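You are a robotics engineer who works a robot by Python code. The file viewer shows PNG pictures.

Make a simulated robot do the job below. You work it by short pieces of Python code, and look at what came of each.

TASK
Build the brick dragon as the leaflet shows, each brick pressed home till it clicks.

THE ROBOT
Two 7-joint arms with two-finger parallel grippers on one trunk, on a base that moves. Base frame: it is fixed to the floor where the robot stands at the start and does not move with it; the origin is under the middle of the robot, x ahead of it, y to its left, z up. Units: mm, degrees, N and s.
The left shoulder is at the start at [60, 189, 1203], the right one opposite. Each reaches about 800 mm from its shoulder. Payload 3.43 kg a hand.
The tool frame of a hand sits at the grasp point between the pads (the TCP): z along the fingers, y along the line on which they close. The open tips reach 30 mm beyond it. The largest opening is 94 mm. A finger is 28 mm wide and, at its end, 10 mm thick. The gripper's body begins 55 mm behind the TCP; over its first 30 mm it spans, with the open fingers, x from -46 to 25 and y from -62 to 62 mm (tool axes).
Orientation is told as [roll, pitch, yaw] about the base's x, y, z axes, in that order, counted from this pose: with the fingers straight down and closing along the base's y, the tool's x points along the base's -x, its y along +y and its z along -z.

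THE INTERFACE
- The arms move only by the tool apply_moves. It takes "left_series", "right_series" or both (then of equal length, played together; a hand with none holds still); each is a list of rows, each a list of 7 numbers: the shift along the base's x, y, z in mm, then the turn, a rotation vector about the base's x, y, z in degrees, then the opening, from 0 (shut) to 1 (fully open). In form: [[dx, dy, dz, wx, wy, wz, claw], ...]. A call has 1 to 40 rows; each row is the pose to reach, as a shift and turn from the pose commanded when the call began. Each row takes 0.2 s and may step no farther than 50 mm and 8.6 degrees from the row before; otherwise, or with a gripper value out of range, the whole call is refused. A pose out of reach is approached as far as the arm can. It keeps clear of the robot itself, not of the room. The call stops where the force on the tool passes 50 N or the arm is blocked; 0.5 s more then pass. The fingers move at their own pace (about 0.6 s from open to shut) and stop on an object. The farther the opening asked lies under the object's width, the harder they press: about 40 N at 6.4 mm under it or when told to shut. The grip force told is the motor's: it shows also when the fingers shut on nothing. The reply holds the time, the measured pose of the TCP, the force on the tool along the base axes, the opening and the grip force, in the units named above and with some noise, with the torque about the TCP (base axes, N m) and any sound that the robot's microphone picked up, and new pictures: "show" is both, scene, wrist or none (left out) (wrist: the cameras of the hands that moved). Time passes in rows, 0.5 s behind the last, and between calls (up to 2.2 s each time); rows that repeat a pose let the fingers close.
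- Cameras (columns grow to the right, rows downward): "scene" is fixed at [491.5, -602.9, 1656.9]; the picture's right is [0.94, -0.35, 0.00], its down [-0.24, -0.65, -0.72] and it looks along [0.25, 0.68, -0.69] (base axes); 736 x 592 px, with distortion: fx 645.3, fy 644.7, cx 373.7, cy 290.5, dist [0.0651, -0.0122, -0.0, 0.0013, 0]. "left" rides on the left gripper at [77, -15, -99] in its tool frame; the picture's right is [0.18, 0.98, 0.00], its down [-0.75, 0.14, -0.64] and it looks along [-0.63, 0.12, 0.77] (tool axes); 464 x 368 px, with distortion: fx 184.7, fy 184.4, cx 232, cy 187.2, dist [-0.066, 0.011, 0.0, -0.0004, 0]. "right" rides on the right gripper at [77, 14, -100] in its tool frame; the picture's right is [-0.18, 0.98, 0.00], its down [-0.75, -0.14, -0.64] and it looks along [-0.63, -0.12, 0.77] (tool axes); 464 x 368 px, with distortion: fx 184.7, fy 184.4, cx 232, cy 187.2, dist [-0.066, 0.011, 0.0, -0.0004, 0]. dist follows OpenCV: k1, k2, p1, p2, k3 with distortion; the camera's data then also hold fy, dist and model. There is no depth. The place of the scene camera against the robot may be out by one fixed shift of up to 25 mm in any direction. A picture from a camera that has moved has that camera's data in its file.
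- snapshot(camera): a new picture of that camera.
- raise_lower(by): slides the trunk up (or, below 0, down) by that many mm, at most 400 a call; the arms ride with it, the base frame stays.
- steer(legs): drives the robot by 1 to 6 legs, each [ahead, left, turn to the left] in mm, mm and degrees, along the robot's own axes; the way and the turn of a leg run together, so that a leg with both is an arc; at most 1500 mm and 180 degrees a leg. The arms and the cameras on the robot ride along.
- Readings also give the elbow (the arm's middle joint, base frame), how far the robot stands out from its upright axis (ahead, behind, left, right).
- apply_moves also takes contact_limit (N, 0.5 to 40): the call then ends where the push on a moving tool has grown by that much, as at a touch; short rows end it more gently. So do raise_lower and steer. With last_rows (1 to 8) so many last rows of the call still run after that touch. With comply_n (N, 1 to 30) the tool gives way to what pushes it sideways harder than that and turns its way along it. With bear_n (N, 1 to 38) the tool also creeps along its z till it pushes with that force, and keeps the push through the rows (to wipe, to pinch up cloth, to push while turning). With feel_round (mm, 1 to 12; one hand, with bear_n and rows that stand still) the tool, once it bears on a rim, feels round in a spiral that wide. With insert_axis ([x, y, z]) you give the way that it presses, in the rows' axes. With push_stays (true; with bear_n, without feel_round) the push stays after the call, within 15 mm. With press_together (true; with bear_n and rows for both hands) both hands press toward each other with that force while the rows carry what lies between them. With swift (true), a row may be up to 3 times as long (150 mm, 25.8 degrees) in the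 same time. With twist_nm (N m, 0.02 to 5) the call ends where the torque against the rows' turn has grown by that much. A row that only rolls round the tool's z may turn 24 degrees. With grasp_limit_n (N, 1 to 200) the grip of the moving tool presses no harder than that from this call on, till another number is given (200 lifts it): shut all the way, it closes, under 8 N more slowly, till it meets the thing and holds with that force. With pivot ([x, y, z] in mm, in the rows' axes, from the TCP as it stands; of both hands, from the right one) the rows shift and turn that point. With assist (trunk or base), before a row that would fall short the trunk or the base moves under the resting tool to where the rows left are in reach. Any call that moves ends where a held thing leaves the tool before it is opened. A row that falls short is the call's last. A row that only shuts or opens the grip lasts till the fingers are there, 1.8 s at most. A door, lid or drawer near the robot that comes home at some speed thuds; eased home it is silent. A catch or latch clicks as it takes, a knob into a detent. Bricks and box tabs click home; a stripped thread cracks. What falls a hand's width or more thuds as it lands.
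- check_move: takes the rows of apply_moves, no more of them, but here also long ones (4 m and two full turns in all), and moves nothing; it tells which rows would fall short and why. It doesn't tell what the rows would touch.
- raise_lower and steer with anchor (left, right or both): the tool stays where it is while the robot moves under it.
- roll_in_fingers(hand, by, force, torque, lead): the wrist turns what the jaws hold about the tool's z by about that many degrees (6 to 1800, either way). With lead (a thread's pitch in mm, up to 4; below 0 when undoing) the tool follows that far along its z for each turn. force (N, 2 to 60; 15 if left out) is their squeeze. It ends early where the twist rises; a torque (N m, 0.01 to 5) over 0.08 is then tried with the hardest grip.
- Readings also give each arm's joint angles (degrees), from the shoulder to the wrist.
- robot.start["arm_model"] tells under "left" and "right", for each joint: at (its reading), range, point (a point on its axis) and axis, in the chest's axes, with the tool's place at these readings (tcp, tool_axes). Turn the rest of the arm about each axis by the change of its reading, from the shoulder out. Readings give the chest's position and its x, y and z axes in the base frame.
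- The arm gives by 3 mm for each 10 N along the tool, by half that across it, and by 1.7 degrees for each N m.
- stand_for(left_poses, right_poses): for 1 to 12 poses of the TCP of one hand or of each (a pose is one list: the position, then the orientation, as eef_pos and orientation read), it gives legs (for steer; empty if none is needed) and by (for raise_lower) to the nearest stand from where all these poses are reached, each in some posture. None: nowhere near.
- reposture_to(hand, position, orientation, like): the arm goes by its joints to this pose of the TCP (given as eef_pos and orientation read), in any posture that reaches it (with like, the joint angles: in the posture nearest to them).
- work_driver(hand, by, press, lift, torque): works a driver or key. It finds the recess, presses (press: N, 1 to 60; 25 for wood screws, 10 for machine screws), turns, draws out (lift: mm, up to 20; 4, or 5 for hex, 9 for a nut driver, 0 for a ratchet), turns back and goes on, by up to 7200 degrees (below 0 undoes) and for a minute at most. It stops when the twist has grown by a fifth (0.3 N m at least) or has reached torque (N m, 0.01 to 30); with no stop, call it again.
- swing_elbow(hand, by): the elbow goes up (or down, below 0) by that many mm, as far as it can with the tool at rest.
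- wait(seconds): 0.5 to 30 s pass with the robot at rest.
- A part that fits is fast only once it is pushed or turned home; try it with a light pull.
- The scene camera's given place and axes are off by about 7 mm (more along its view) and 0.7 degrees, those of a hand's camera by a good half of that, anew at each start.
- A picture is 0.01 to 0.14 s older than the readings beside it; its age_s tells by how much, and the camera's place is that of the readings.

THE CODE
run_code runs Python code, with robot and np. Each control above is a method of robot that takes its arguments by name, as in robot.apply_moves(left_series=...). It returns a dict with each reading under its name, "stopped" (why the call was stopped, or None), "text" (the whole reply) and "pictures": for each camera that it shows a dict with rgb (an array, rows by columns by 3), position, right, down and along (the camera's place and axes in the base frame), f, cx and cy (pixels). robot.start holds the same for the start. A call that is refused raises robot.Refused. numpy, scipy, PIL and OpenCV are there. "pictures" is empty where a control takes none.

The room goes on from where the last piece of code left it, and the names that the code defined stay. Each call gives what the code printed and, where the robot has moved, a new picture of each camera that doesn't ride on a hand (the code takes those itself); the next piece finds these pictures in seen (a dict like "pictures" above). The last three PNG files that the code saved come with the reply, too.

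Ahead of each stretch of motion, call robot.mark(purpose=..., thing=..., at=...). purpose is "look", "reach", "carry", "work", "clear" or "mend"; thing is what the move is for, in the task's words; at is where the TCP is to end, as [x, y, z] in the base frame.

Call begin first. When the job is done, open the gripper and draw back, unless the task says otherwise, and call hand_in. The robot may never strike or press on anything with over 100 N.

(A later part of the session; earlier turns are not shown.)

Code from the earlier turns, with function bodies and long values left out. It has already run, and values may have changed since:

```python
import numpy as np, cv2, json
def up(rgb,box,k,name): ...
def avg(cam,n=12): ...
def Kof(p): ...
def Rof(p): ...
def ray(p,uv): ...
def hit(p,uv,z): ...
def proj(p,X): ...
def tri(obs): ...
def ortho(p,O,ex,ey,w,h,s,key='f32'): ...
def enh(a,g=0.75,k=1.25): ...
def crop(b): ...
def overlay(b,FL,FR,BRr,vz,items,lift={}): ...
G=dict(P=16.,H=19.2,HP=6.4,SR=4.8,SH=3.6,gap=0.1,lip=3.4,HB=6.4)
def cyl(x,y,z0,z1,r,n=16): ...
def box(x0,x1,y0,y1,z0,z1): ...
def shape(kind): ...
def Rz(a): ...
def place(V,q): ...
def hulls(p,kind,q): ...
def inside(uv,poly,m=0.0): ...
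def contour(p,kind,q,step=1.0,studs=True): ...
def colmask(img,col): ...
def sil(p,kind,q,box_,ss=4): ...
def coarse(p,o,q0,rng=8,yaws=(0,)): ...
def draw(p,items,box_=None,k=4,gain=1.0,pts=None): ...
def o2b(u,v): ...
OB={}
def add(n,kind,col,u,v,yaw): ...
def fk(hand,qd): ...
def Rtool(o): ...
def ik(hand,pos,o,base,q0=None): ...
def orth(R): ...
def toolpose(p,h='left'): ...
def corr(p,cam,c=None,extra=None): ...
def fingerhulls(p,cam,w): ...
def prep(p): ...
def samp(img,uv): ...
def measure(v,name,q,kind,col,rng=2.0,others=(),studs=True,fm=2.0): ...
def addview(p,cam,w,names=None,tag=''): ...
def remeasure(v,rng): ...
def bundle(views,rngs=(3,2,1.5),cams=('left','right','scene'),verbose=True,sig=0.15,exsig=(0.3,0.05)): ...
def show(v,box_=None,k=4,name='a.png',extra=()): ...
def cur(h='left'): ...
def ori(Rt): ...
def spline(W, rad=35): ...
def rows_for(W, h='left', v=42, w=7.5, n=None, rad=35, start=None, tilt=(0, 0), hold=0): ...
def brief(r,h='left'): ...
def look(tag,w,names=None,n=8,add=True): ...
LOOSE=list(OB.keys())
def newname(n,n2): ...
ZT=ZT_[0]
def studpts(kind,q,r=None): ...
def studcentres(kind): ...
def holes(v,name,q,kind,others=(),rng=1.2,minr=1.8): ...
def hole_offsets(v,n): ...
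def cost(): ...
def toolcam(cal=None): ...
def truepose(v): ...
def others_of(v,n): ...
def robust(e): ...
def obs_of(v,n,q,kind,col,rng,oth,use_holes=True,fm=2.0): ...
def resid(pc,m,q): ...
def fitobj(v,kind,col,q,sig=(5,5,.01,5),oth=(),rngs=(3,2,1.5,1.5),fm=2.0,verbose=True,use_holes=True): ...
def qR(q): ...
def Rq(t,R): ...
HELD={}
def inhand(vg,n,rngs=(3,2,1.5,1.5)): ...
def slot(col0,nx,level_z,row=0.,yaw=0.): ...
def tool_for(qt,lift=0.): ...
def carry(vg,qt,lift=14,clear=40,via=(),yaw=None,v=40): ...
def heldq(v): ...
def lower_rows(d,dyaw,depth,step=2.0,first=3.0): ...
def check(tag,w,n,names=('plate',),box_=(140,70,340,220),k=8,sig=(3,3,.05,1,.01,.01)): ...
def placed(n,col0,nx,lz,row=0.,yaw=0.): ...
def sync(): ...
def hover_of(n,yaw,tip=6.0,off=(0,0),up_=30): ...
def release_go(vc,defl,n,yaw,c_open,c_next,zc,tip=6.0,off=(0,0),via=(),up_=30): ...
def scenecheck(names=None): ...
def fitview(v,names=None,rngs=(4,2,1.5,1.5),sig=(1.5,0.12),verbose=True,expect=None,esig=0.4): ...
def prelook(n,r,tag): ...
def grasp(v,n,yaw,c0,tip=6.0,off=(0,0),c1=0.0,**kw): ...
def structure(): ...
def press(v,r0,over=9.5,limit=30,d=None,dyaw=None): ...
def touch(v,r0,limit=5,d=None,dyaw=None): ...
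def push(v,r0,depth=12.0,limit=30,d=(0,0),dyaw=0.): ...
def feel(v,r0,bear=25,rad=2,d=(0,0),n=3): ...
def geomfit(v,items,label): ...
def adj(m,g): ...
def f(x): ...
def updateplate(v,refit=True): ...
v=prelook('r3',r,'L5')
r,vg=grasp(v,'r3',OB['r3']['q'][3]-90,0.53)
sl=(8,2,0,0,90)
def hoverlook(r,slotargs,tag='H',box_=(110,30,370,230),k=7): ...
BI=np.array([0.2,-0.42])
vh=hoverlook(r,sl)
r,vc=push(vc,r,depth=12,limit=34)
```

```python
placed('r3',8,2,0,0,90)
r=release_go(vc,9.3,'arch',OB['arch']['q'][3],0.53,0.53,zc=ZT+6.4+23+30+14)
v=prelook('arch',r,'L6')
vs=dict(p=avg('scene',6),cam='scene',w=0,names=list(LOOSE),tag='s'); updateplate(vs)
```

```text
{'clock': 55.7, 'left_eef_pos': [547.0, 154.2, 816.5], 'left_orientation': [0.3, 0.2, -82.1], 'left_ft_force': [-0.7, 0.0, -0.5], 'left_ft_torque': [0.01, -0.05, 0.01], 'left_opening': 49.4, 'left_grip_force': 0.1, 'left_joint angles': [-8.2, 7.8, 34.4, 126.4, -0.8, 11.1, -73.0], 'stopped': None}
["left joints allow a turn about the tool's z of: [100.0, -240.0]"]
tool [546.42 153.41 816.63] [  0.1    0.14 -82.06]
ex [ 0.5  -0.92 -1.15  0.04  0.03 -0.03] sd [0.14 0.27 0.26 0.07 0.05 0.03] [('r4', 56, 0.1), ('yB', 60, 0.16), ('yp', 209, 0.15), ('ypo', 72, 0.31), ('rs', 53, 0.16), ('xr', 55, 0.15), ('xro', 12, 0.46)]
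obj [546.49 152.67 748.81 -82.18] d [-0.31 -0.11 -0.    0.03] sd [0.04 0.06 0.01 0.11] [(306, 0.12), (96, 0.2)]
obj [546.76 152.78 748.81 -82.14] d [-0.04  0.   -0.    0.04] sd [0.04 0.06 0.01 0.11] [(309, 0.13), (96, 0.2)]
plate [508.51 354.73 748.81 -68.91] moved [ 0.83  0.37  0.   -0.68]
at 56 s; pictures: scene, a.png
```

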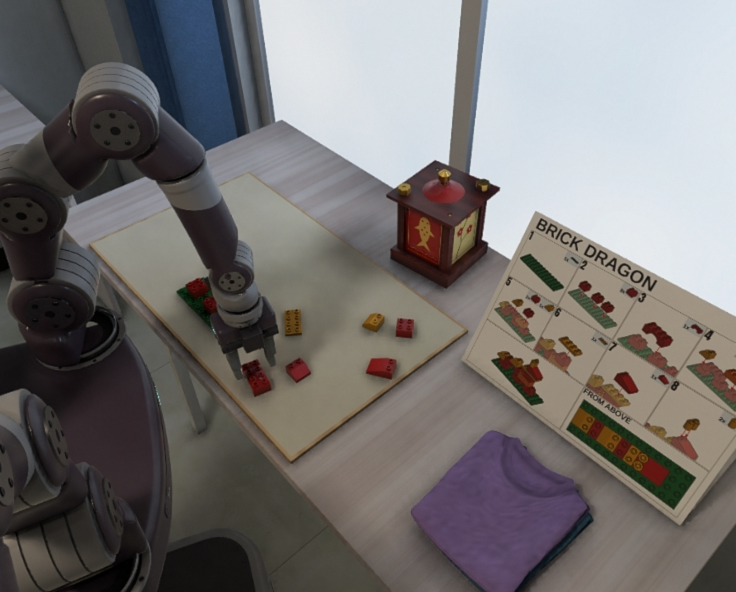

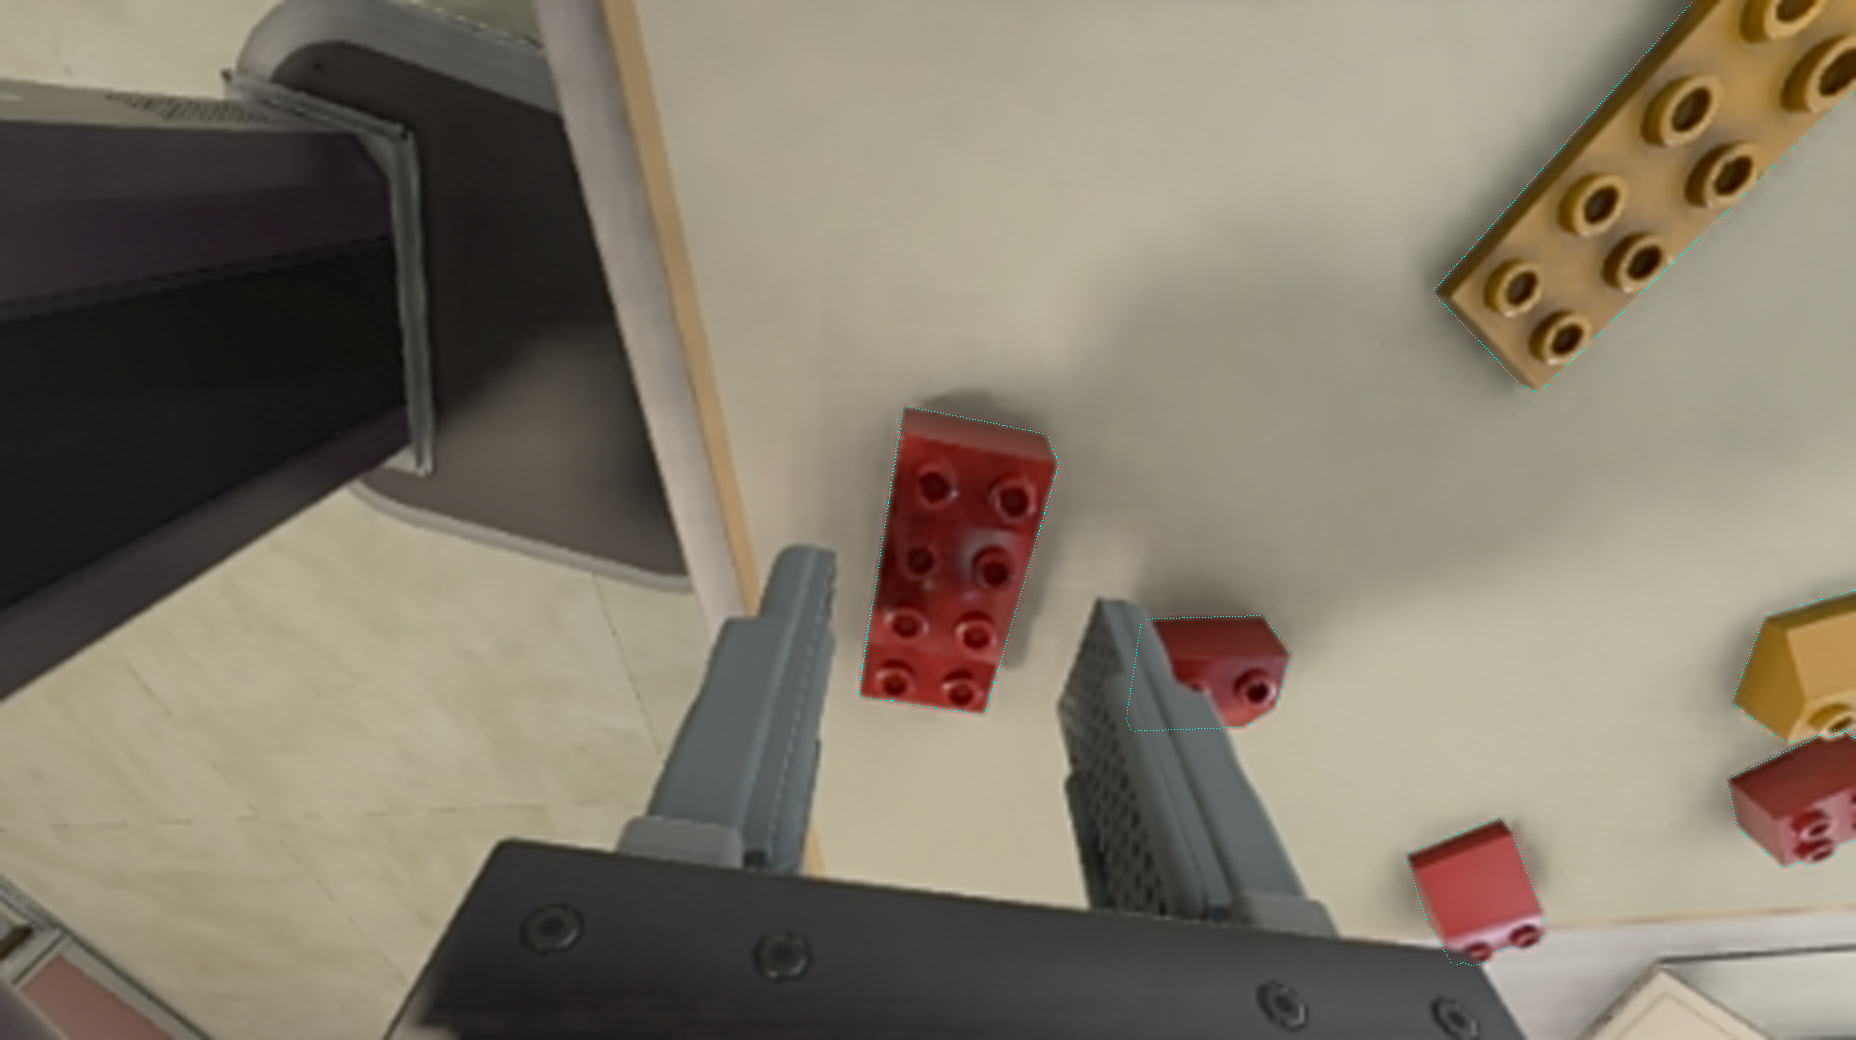

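```python
OB['plate']['q'][3]=-68.6; sync()
r,vg=grasp(v,'arch',OB['arch']['q'][3],0.53,tip=4.0)
sl=(2,4,19.2,0,0)
if 28<r['left_opening']<32:
    r=carry(vg,slot(*sl),lift=10,clear=48)
    vh=hoverlook(r,sl)
```

```text
shift [ -1.1   0.  -32.4] yaw -0.05
{'clock': 57.7, 'left_eef_pos': [543.9, 153.0, 784.5], 'left_orientation': [0.3, 0.1, -82.1], 'left_ft_force': [0.8, -0.6, 0.6], 'left_ft_torque': [-0.02, 0.02, 0.04], 'left_opening': 30.5, 'left_grip_force': 39.9, 'left_joint angles': [-8.2, 13.0, 38.2, 123.6, -1.0, 5.1, -72.9], 'stopped': None}
["left joints allow a turn about the tool's z of: [260.0, -360.0]"]
tool [544.18 153.28 784.36] [  0.15  -0.02 -82.19]
ex [ 1.7  -0.62 -1.37 -0.01  0.05  0.1 ] sd [0.17 0.24 0.2  0.07 0.06 0.04] [('r4', 21, 0.07), ('yp', 198, 0.15), ('ypo', 48, 0.28), ('rs', 7, 0.2), ('xr', 75, 0.17), ('xro', 12, 0.44)]
tool vs aim [-0.14  0.01  0.17]
obj [546.5  152.53 748.82 -82.21] d [-0.27 -0.25  0.   -0.07] sd [0.06 0.06 0.01 0.13] [(196, 0.19), (52, 0.35)]
in hand [-0.23  0.48 34.17] [-0.12 -0.1   0.02]
{'clock': 60.0, 'left_eef_pos': [496.2, 386.2, 820.1], 'left_orientation': [-0.3, -0.1, -68.9], 'left_ft_force': [0.2, 0.4, 0.3], 'left_ft_torque': [0.02, -0.01, 0.02], 'left_opening': 30.5, 'left_grip_force': 40.6, 'left_joint angles': [46.3, 11.1, 32.4, 120.3, -0.3, 16.3, -114.8], 'stopped': None}
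["left joints allow a turn about the tool's z of: [50.0, -280.0]"]
tool [495.95 385.36 819.76] [ -0.18  -0.   -68.91]
ex [-0.34 -0.34 -0.96  0.01 -0.03  0.06] sd [0.17 0.18 0.23 0.06 0.06 0.04] [('plate', 201, 0.16), ('plateo', 94, 0.23), ('r1bP', 48, 0.32), ('r1bPo', 24, 0.21), ('r3P', 9, 0.26)]
obj [496.5  385.06 784.66 -68.58  -0.25   0.02] d [ 0.33  0.05  0.03  0.39 -0.   -0.  ] sd [0.08 0.08 0.05 0.18 0.01 0.01] [(151, 0.58), (82, 0.26)]
held [496.17 385.01 784.63 -68.97  -0.25   0.02] 
target [496.84 384.52 774.41 -68.6 ] err [  0.67  -0.49 -10.22   0.37]
at 60 s; pictures: scene, a.png
```

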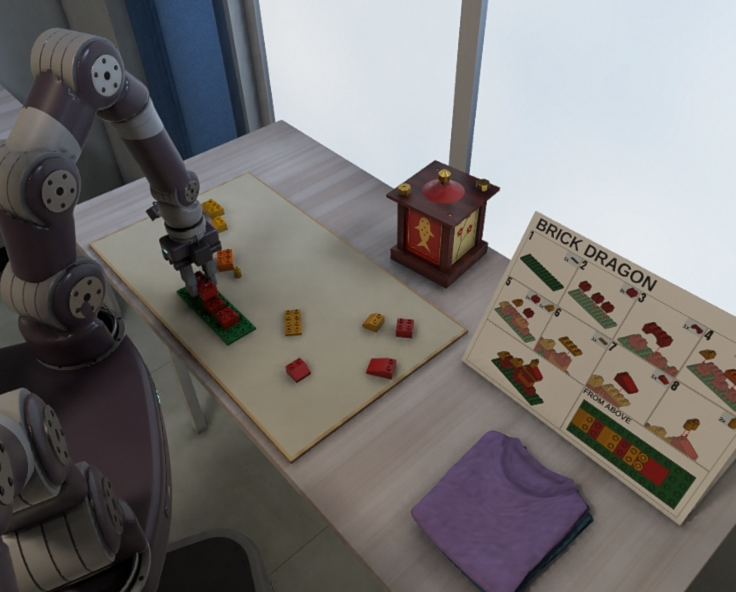

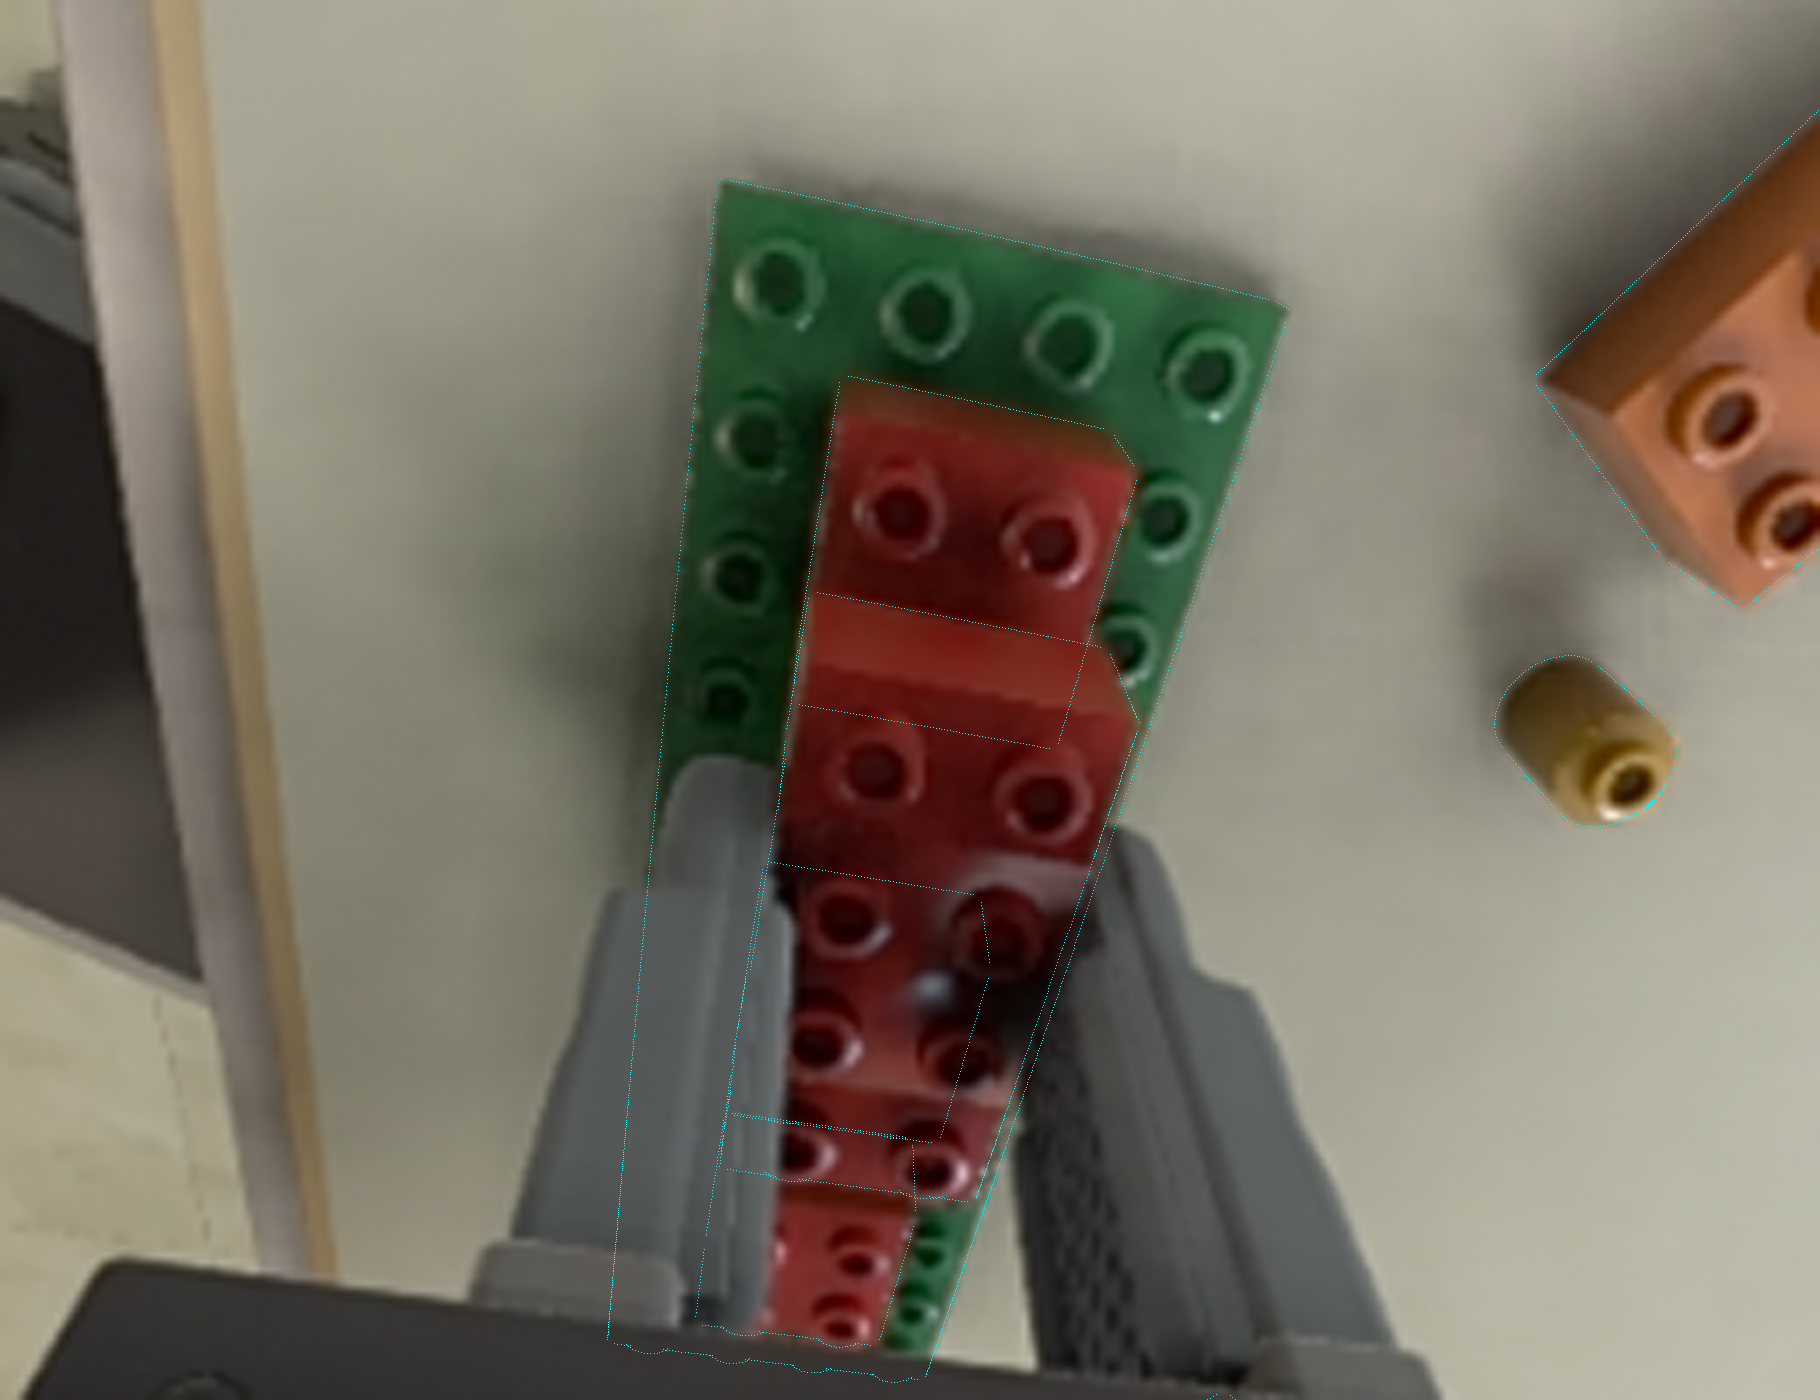

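```python
BI=np.array([0.15,-0.33])
r,vc=touch(vh,r,d=vh['err'][:2]+BI,dyaw=0.25)
```

```text
d [ 0.82 -0.82] dyaw 0.25 h 10.22
{'clock': 62.1, 'left_eef_pos': [495.8, 384.8, 811.7], 'left_orientation': [-0.3, 0.0, -68.3], 'left_ft_force': [-0.1, -0.4, 0.9], 'left_ft_torque': [-0.01, -0.01, -0.03], 'left_opening': 30.5, 'left_grip_force': 40.0, 'left_joint angles': [46.0, 12.3, 33.3, 119.8, -0.5, 14.9, -113.8], 'stopped': "stopped in row 8 (left hand): the force on the tool changed by as much as was asked; the commanded pose now lies on the row's line, as far along as the tool got"}
["left joints allow a turn about the tool's z of: [50.0, -280.0]", "stopped in row 8 (left hand): the force on the tool changed by as much as was asked; the commanded pose now lies on the row's line, as far along as the tool got"]
sunk 8.399999999999977
tool [496.95 383.93 812.02] [ -0.24   0.02 -68.38]
ex [-0.38  0.42 -1.07  0.03 -0.03 -0.03] sd [0.17 0.17 0.2  0.06 0.06 0.04] [('plate', 225, 0.16), ('plateo', 92, 0.21), ('r1bP', 49, 0.39), ('r1bPo', 24, 0.33)]
obj [497.2  384.26 776.79 -67.97  -0.31   0.05] d [ 0.21 -0.05  0.02  0.55 -0.   -0.  ] sd [0.07 0.09 0.05 0.15 0.01 0.01] [(144, 0.43), (78, 0.25)]
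held [496.99 384.31 776.76 -68.52  -0.31   0.05] 
target [496.84 384.52 774.41 -68.6 ] err [-0.16  0.21 -2.35 -0.08]
at 62 s; pictures: scene, a.png
```

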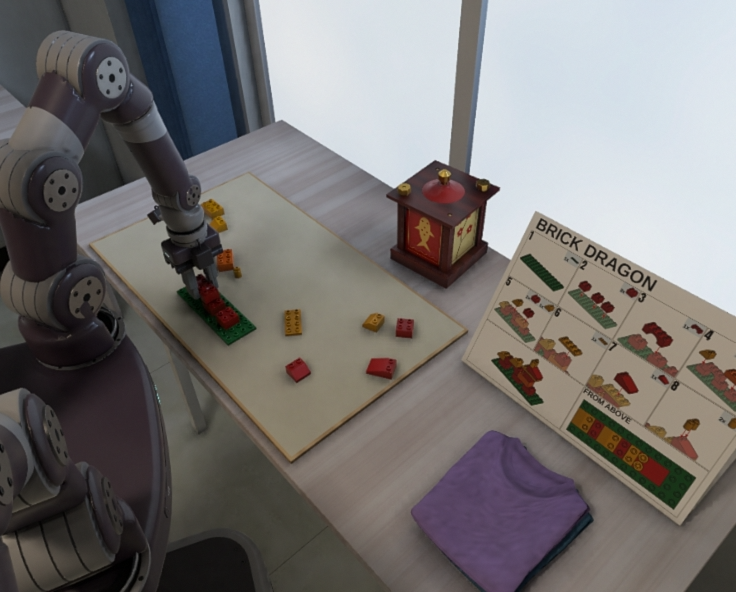

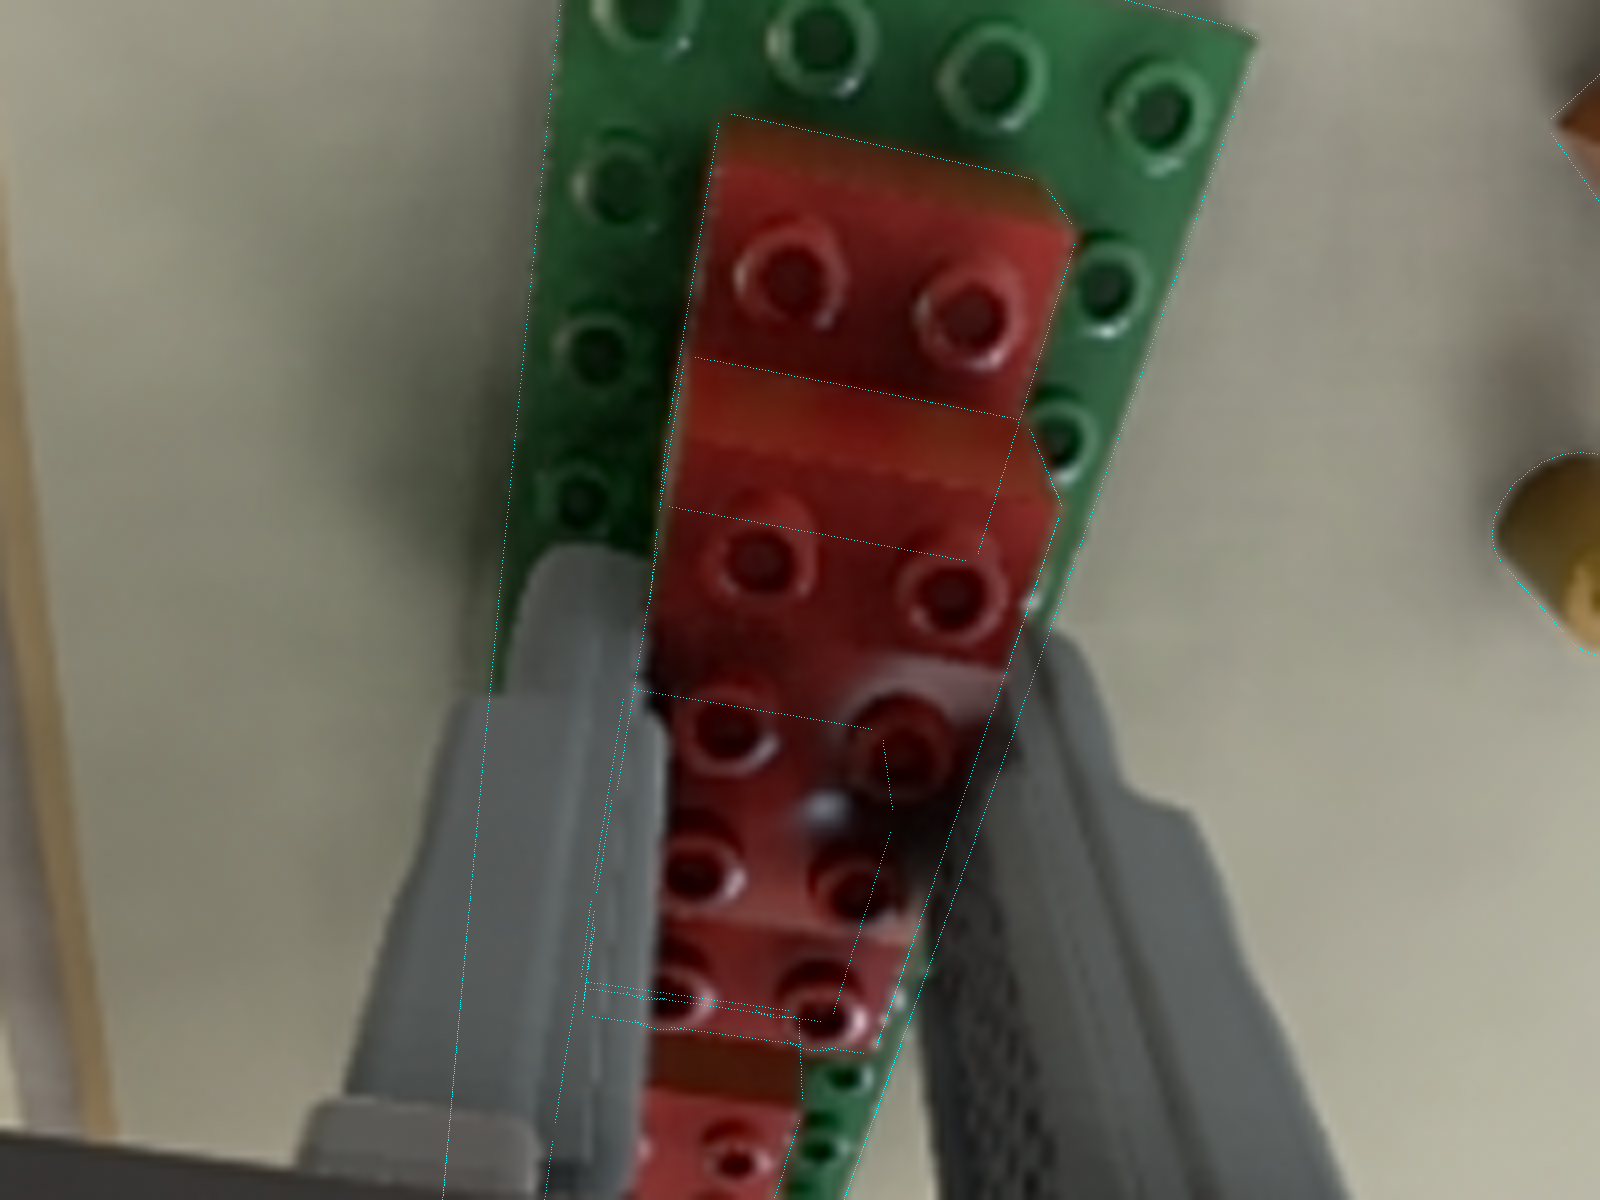

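```python
r,vc=push(vc,r,depth=12.5,limit=35)
```

```text
{'clock': 63.6, 'left_eef_pos': [496.2, 383.5, 810.0], 'left_orientation': [0.1, 0.0, -68.2], 'left_ft_force': [-1.6, 0.6, 25.6], 'left_ft_torque': [-0.08, 0.0, -0.01], 'left_opening': 30.5, 'left_grip_force': 40.3, 'left_joint angles': [46.1, 13.0, 33.7, 119.3, 0.2, 14.0, -114.6], 'stopped': None}
["left joints allow a turn about the tool's z of: [50.0, -280.0]", 'heard: click']
sunk 1.7000000000000455
tool [497.23 384.04 808.58] [  0.26  -0.01 -68.34]
ex [-0.84  0.21 -0.65  0.03 -0.02 -0.05] sd [0.16 0.16 0.19 0.06 0.06 0.04] [('plate', 228, 0.17), ('plateo', 94, 0.22), ('r1bP', 55, 0.19), ('r1bPo', 24, 0.32)]
obj [497.35 384.18 773.77 -68.32   0.2    0.03] d [ 0.28 -0.12  0.03  0.19 -0.   -0.  ] sd [0.07 0.08 0.05 0.16 0.01 0.01] [(146, 0.37), (80, 0.23)]
held [497.06 384.31 773.75 -68.5    0.2    0.03] 
target [496.84 384.52 774.41 -68.6 ] err [-0.23  0.21  0.67 -0.1 ]
deflection 9.5 by force 10.0
at 64 s; pictures: scene, a.png
```

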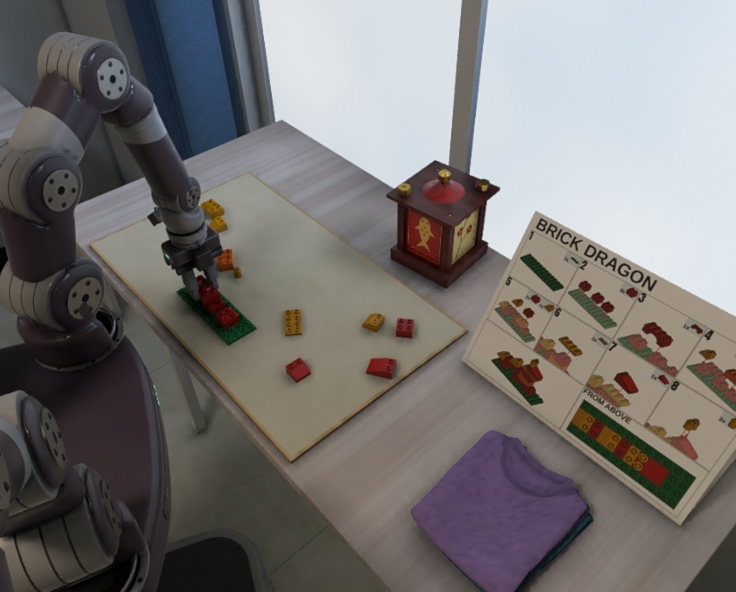

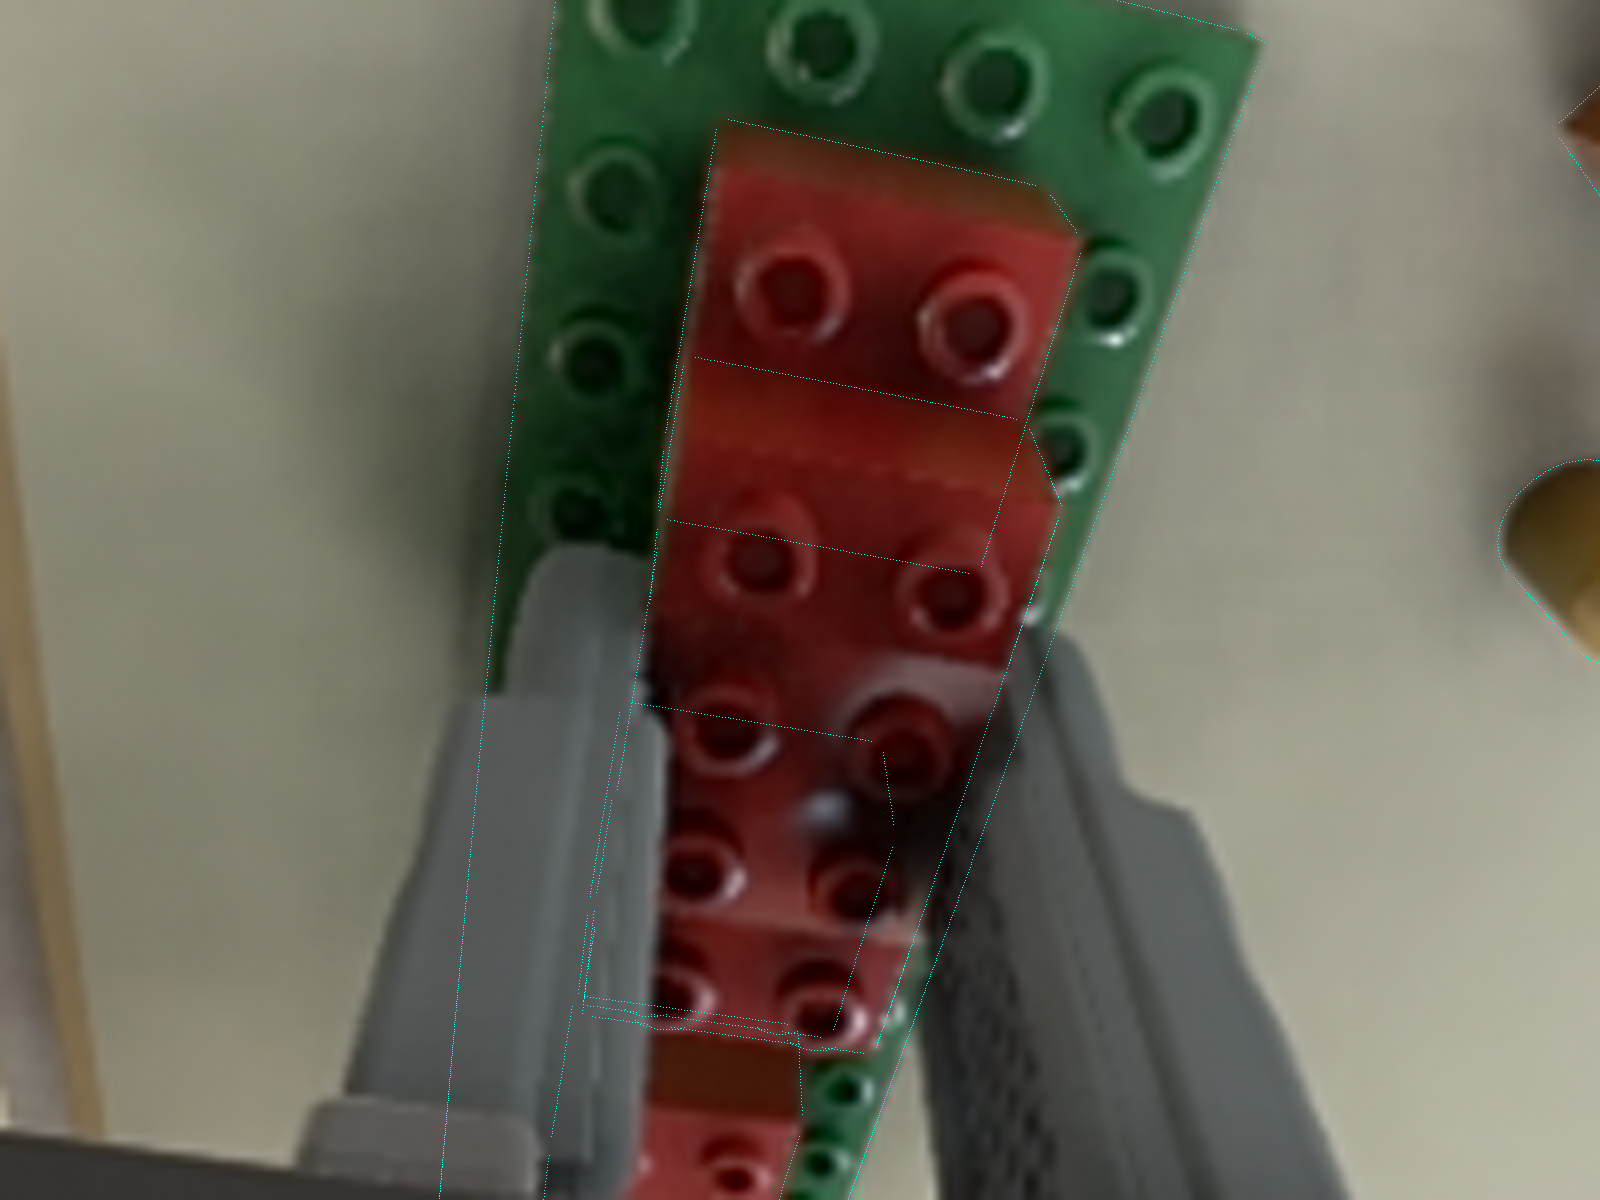

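```python
placed('arch',2,4,19.2,0,0)
r=release_go(vc,9.8,'orange',OB['orange']['q'][3],0.53,0.53,zc=ZT+6.4+42.4+30+18,tip=5)
v=prelook('orange',r,'L7')
```

```text
{'clock': 66.4, 'left_eef_pos': [555.8, 489.2, 813.7], 'left_orientation': [-0.4, 0.0, -98.9], 'left_ft_force': [0.2, 0.3, 0.0], 'left_ft_torque': [0.03, 0.01, 0.02], 'left_opening': 49.6, 'left_grip_force': 0.0, 'left_joint angles': [50.5, 28.5, 24.3, 97.0, -0.6, 30.4, -148.7], 'stopped': None}
["left joints allow a turn about the tool's z of: [20.0, -320.0]"]
tool [554.   486.64 815.15] [ -0.3   -0.02 -98.89]
ex [-0.09  2.06 -0.66  0.05 -0.05 -0.04] sd [0.44 0.43 0.46 0.11 0.1  0.1 ] [('plate', 53, 0.11), ('h1', 61, 0.31), ('h1o', 12, 0.55)]
obj [554.43 487.83 748.82 -98.97] d [ 0.31  0.11  0.   -0.2 ] sd [0.06 0.08 0.01 0.21] [(171, 0.2), (68, 0.26)]
obj [554.15 487.72 748.82 -98.88] d [ 0.03 -0.    0.    0.09] sd [0.06 0.07 0.01 0.2 ] [(171, 0.17), (68, 0.26)]
at 66 s; pictures: scene, a.png
```

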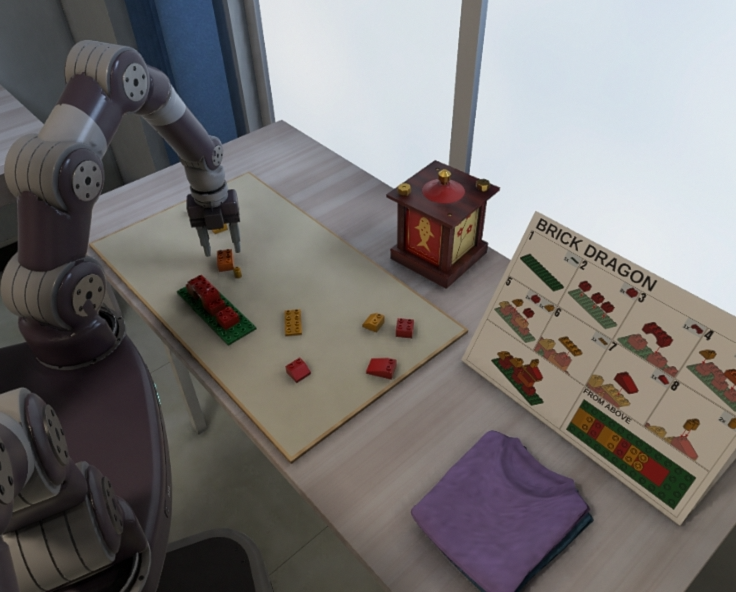

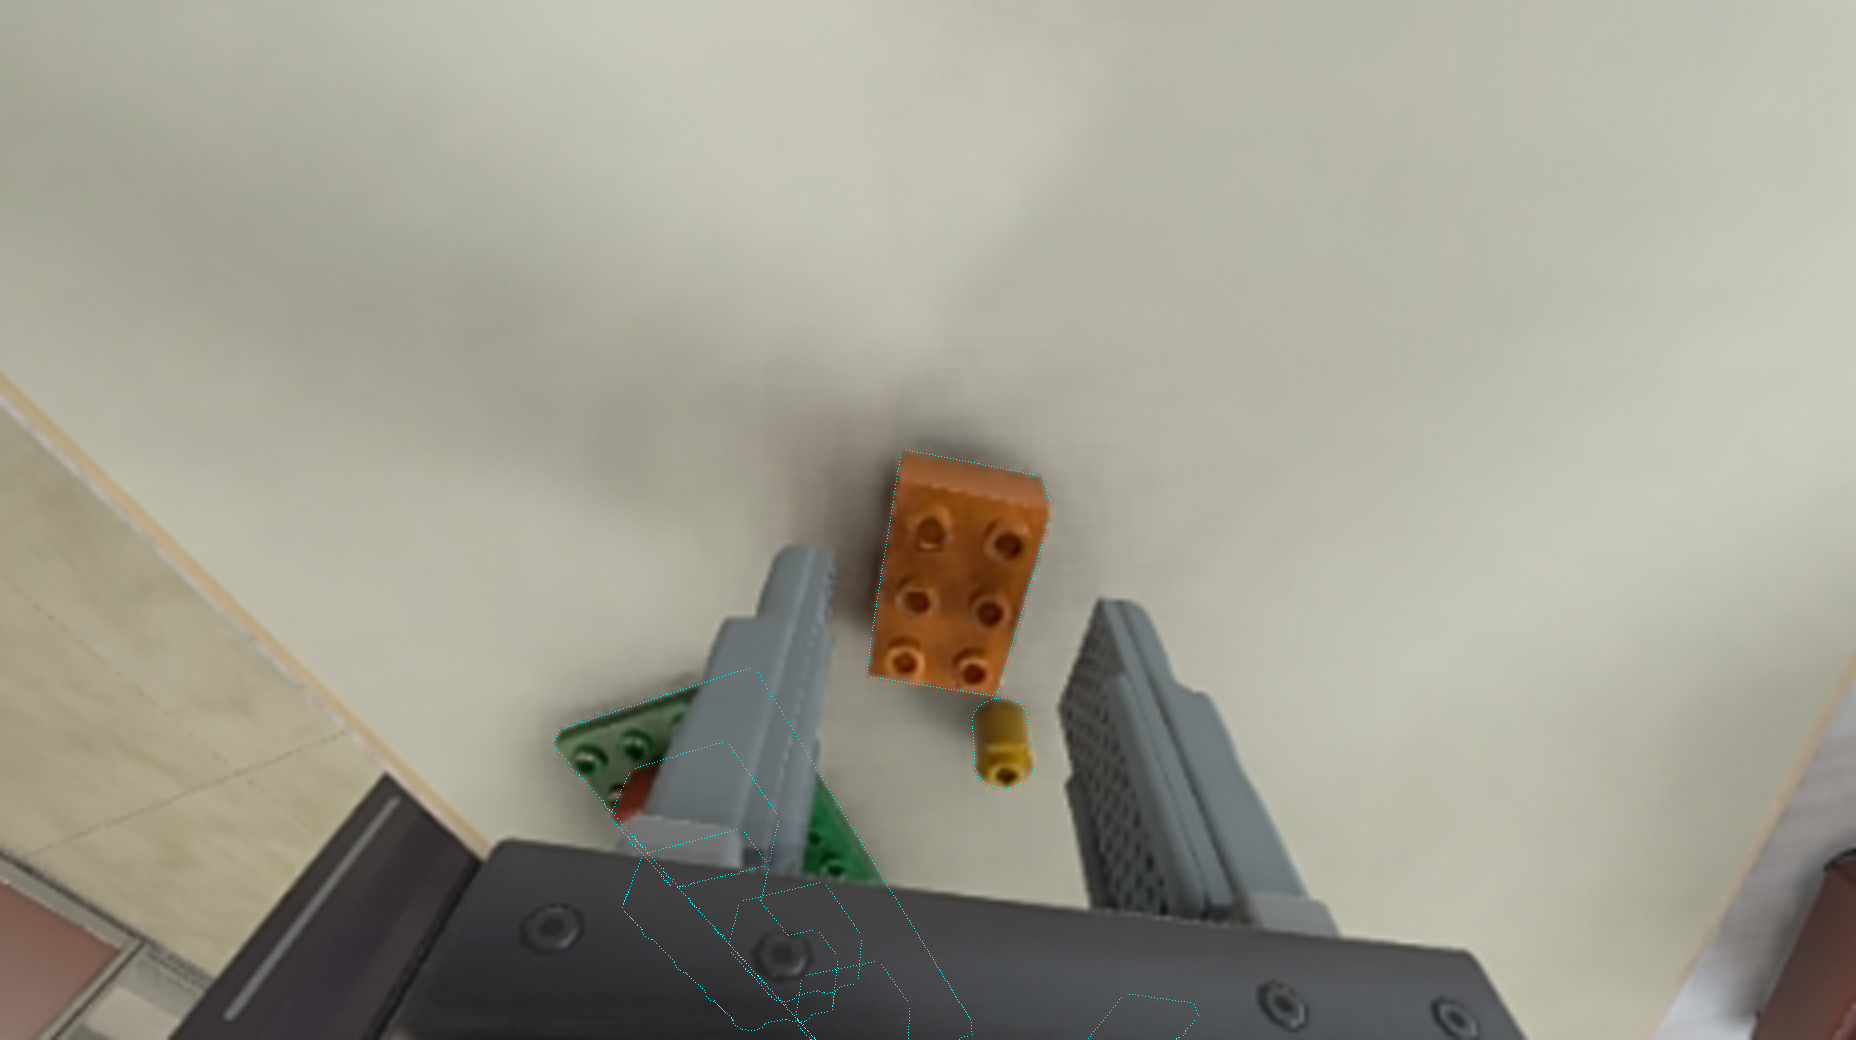

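```python
r,vg=grasp(v,'orange',OB['orange']['q'][3],0.53,tip=5.0)
sl=(6,3,19.2,0,0)
if 28<r['left_opening']<32:
    r=carry(vg,slot(6+4/16,3,19.2,0,0),lift=11,clear=64)
    vh=hoverlook(r,sl)
```

```text
shift [ -0.3  -0.5 -29.9] yaw 0.01
{'clock': 68.5, 'left_eef_pos': [553.0, 487.1, 785.7], 'left_orientation': [0.0, -0.1, -99.0], 'left_ft_force': [-0.5, 0.7, 1.8], 'left_ft_torque': [0.02, -0.06, 0.04], 'left_opening': 30.6, 'left_grip_force': 39.9, 'left_joint angles': [50.6, 31.8, 26.2, 95.8, 0.0, 26.2, -149.5], 'stopped': None}
["left joints allow a turn about the tool's z of: [20.0, -320.0]"]
tool [554.23 487.34 784.92] [  0.04  -0.08 -98.93]
ex [-1.05  0.28 -0.81 -0.02  0.05 -0.06] sd [0.36 0.34 0.35 0.11 0.11 0.1 ] [('plate', 51, 0.07), ('plateo', 12, 0.63), ('h1', 21, 0.12)]
tool vs aim [-0.44 -0.24  0.32]
obj [553.67 489.   748.82 -98.09] d [-0.48  1.28 -0.    0.79] sd [0.1  0.07 0.01 0.29] [(105, 0.25), (40, 0.3)]
in hand [ 1.57  0.43 35.32] [0.9  0.   0.11]
{'clock': 70.6, 'left_eef_pos': [518.5, 326.8, 821.7], 'left_orientation': [-0.1, -0.2, -69.5], 'left_ft_force': [-0.5, -0.3, 0.0], 'left_ft_torque': [-0.04, -0.04, 0.01], 'left_opening': 30.6, 'left_grip_force': 39.6, 'left_joint angles': [33.3, 7.4, 34.6, 123.8, 0.7, 14.1, -103.5], 'stopped': None}
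["left joints allow a turn about the tool's z of: [70.0, -270.0]"]
tool [518.47 325.54 821.83] [  0.03  -0.17 -69.44]
ex [-0.16  0.05 -1.96  0.08 -0.1  -0.08] sd [0.12 0.13 0.13 0.05 0.05 0.04] [('plate', 254, 0.21), ('plateo', 72, 0.23), ('archP', 246, 0.26), ('archPo', 96, 0.24)]
obj [518.49 326.89 784.55 -68.85   0.15  -0.03] d [ 0.14 -0.35  0.01 -0.23 -0.   -0.  ] sd [0.1  0.1  0.05 0.3  0.01 0.01] [(75, 0.37), (40, 0.27)]
held [518.35 327.24 784.54 -68.62   0.15  -0.03] 
target [517.27 332.38 774.41 -68.6 ] err [ -1.08   5.14 -10.12   0.02]
at 71 s; pictures: scene, a.png
```

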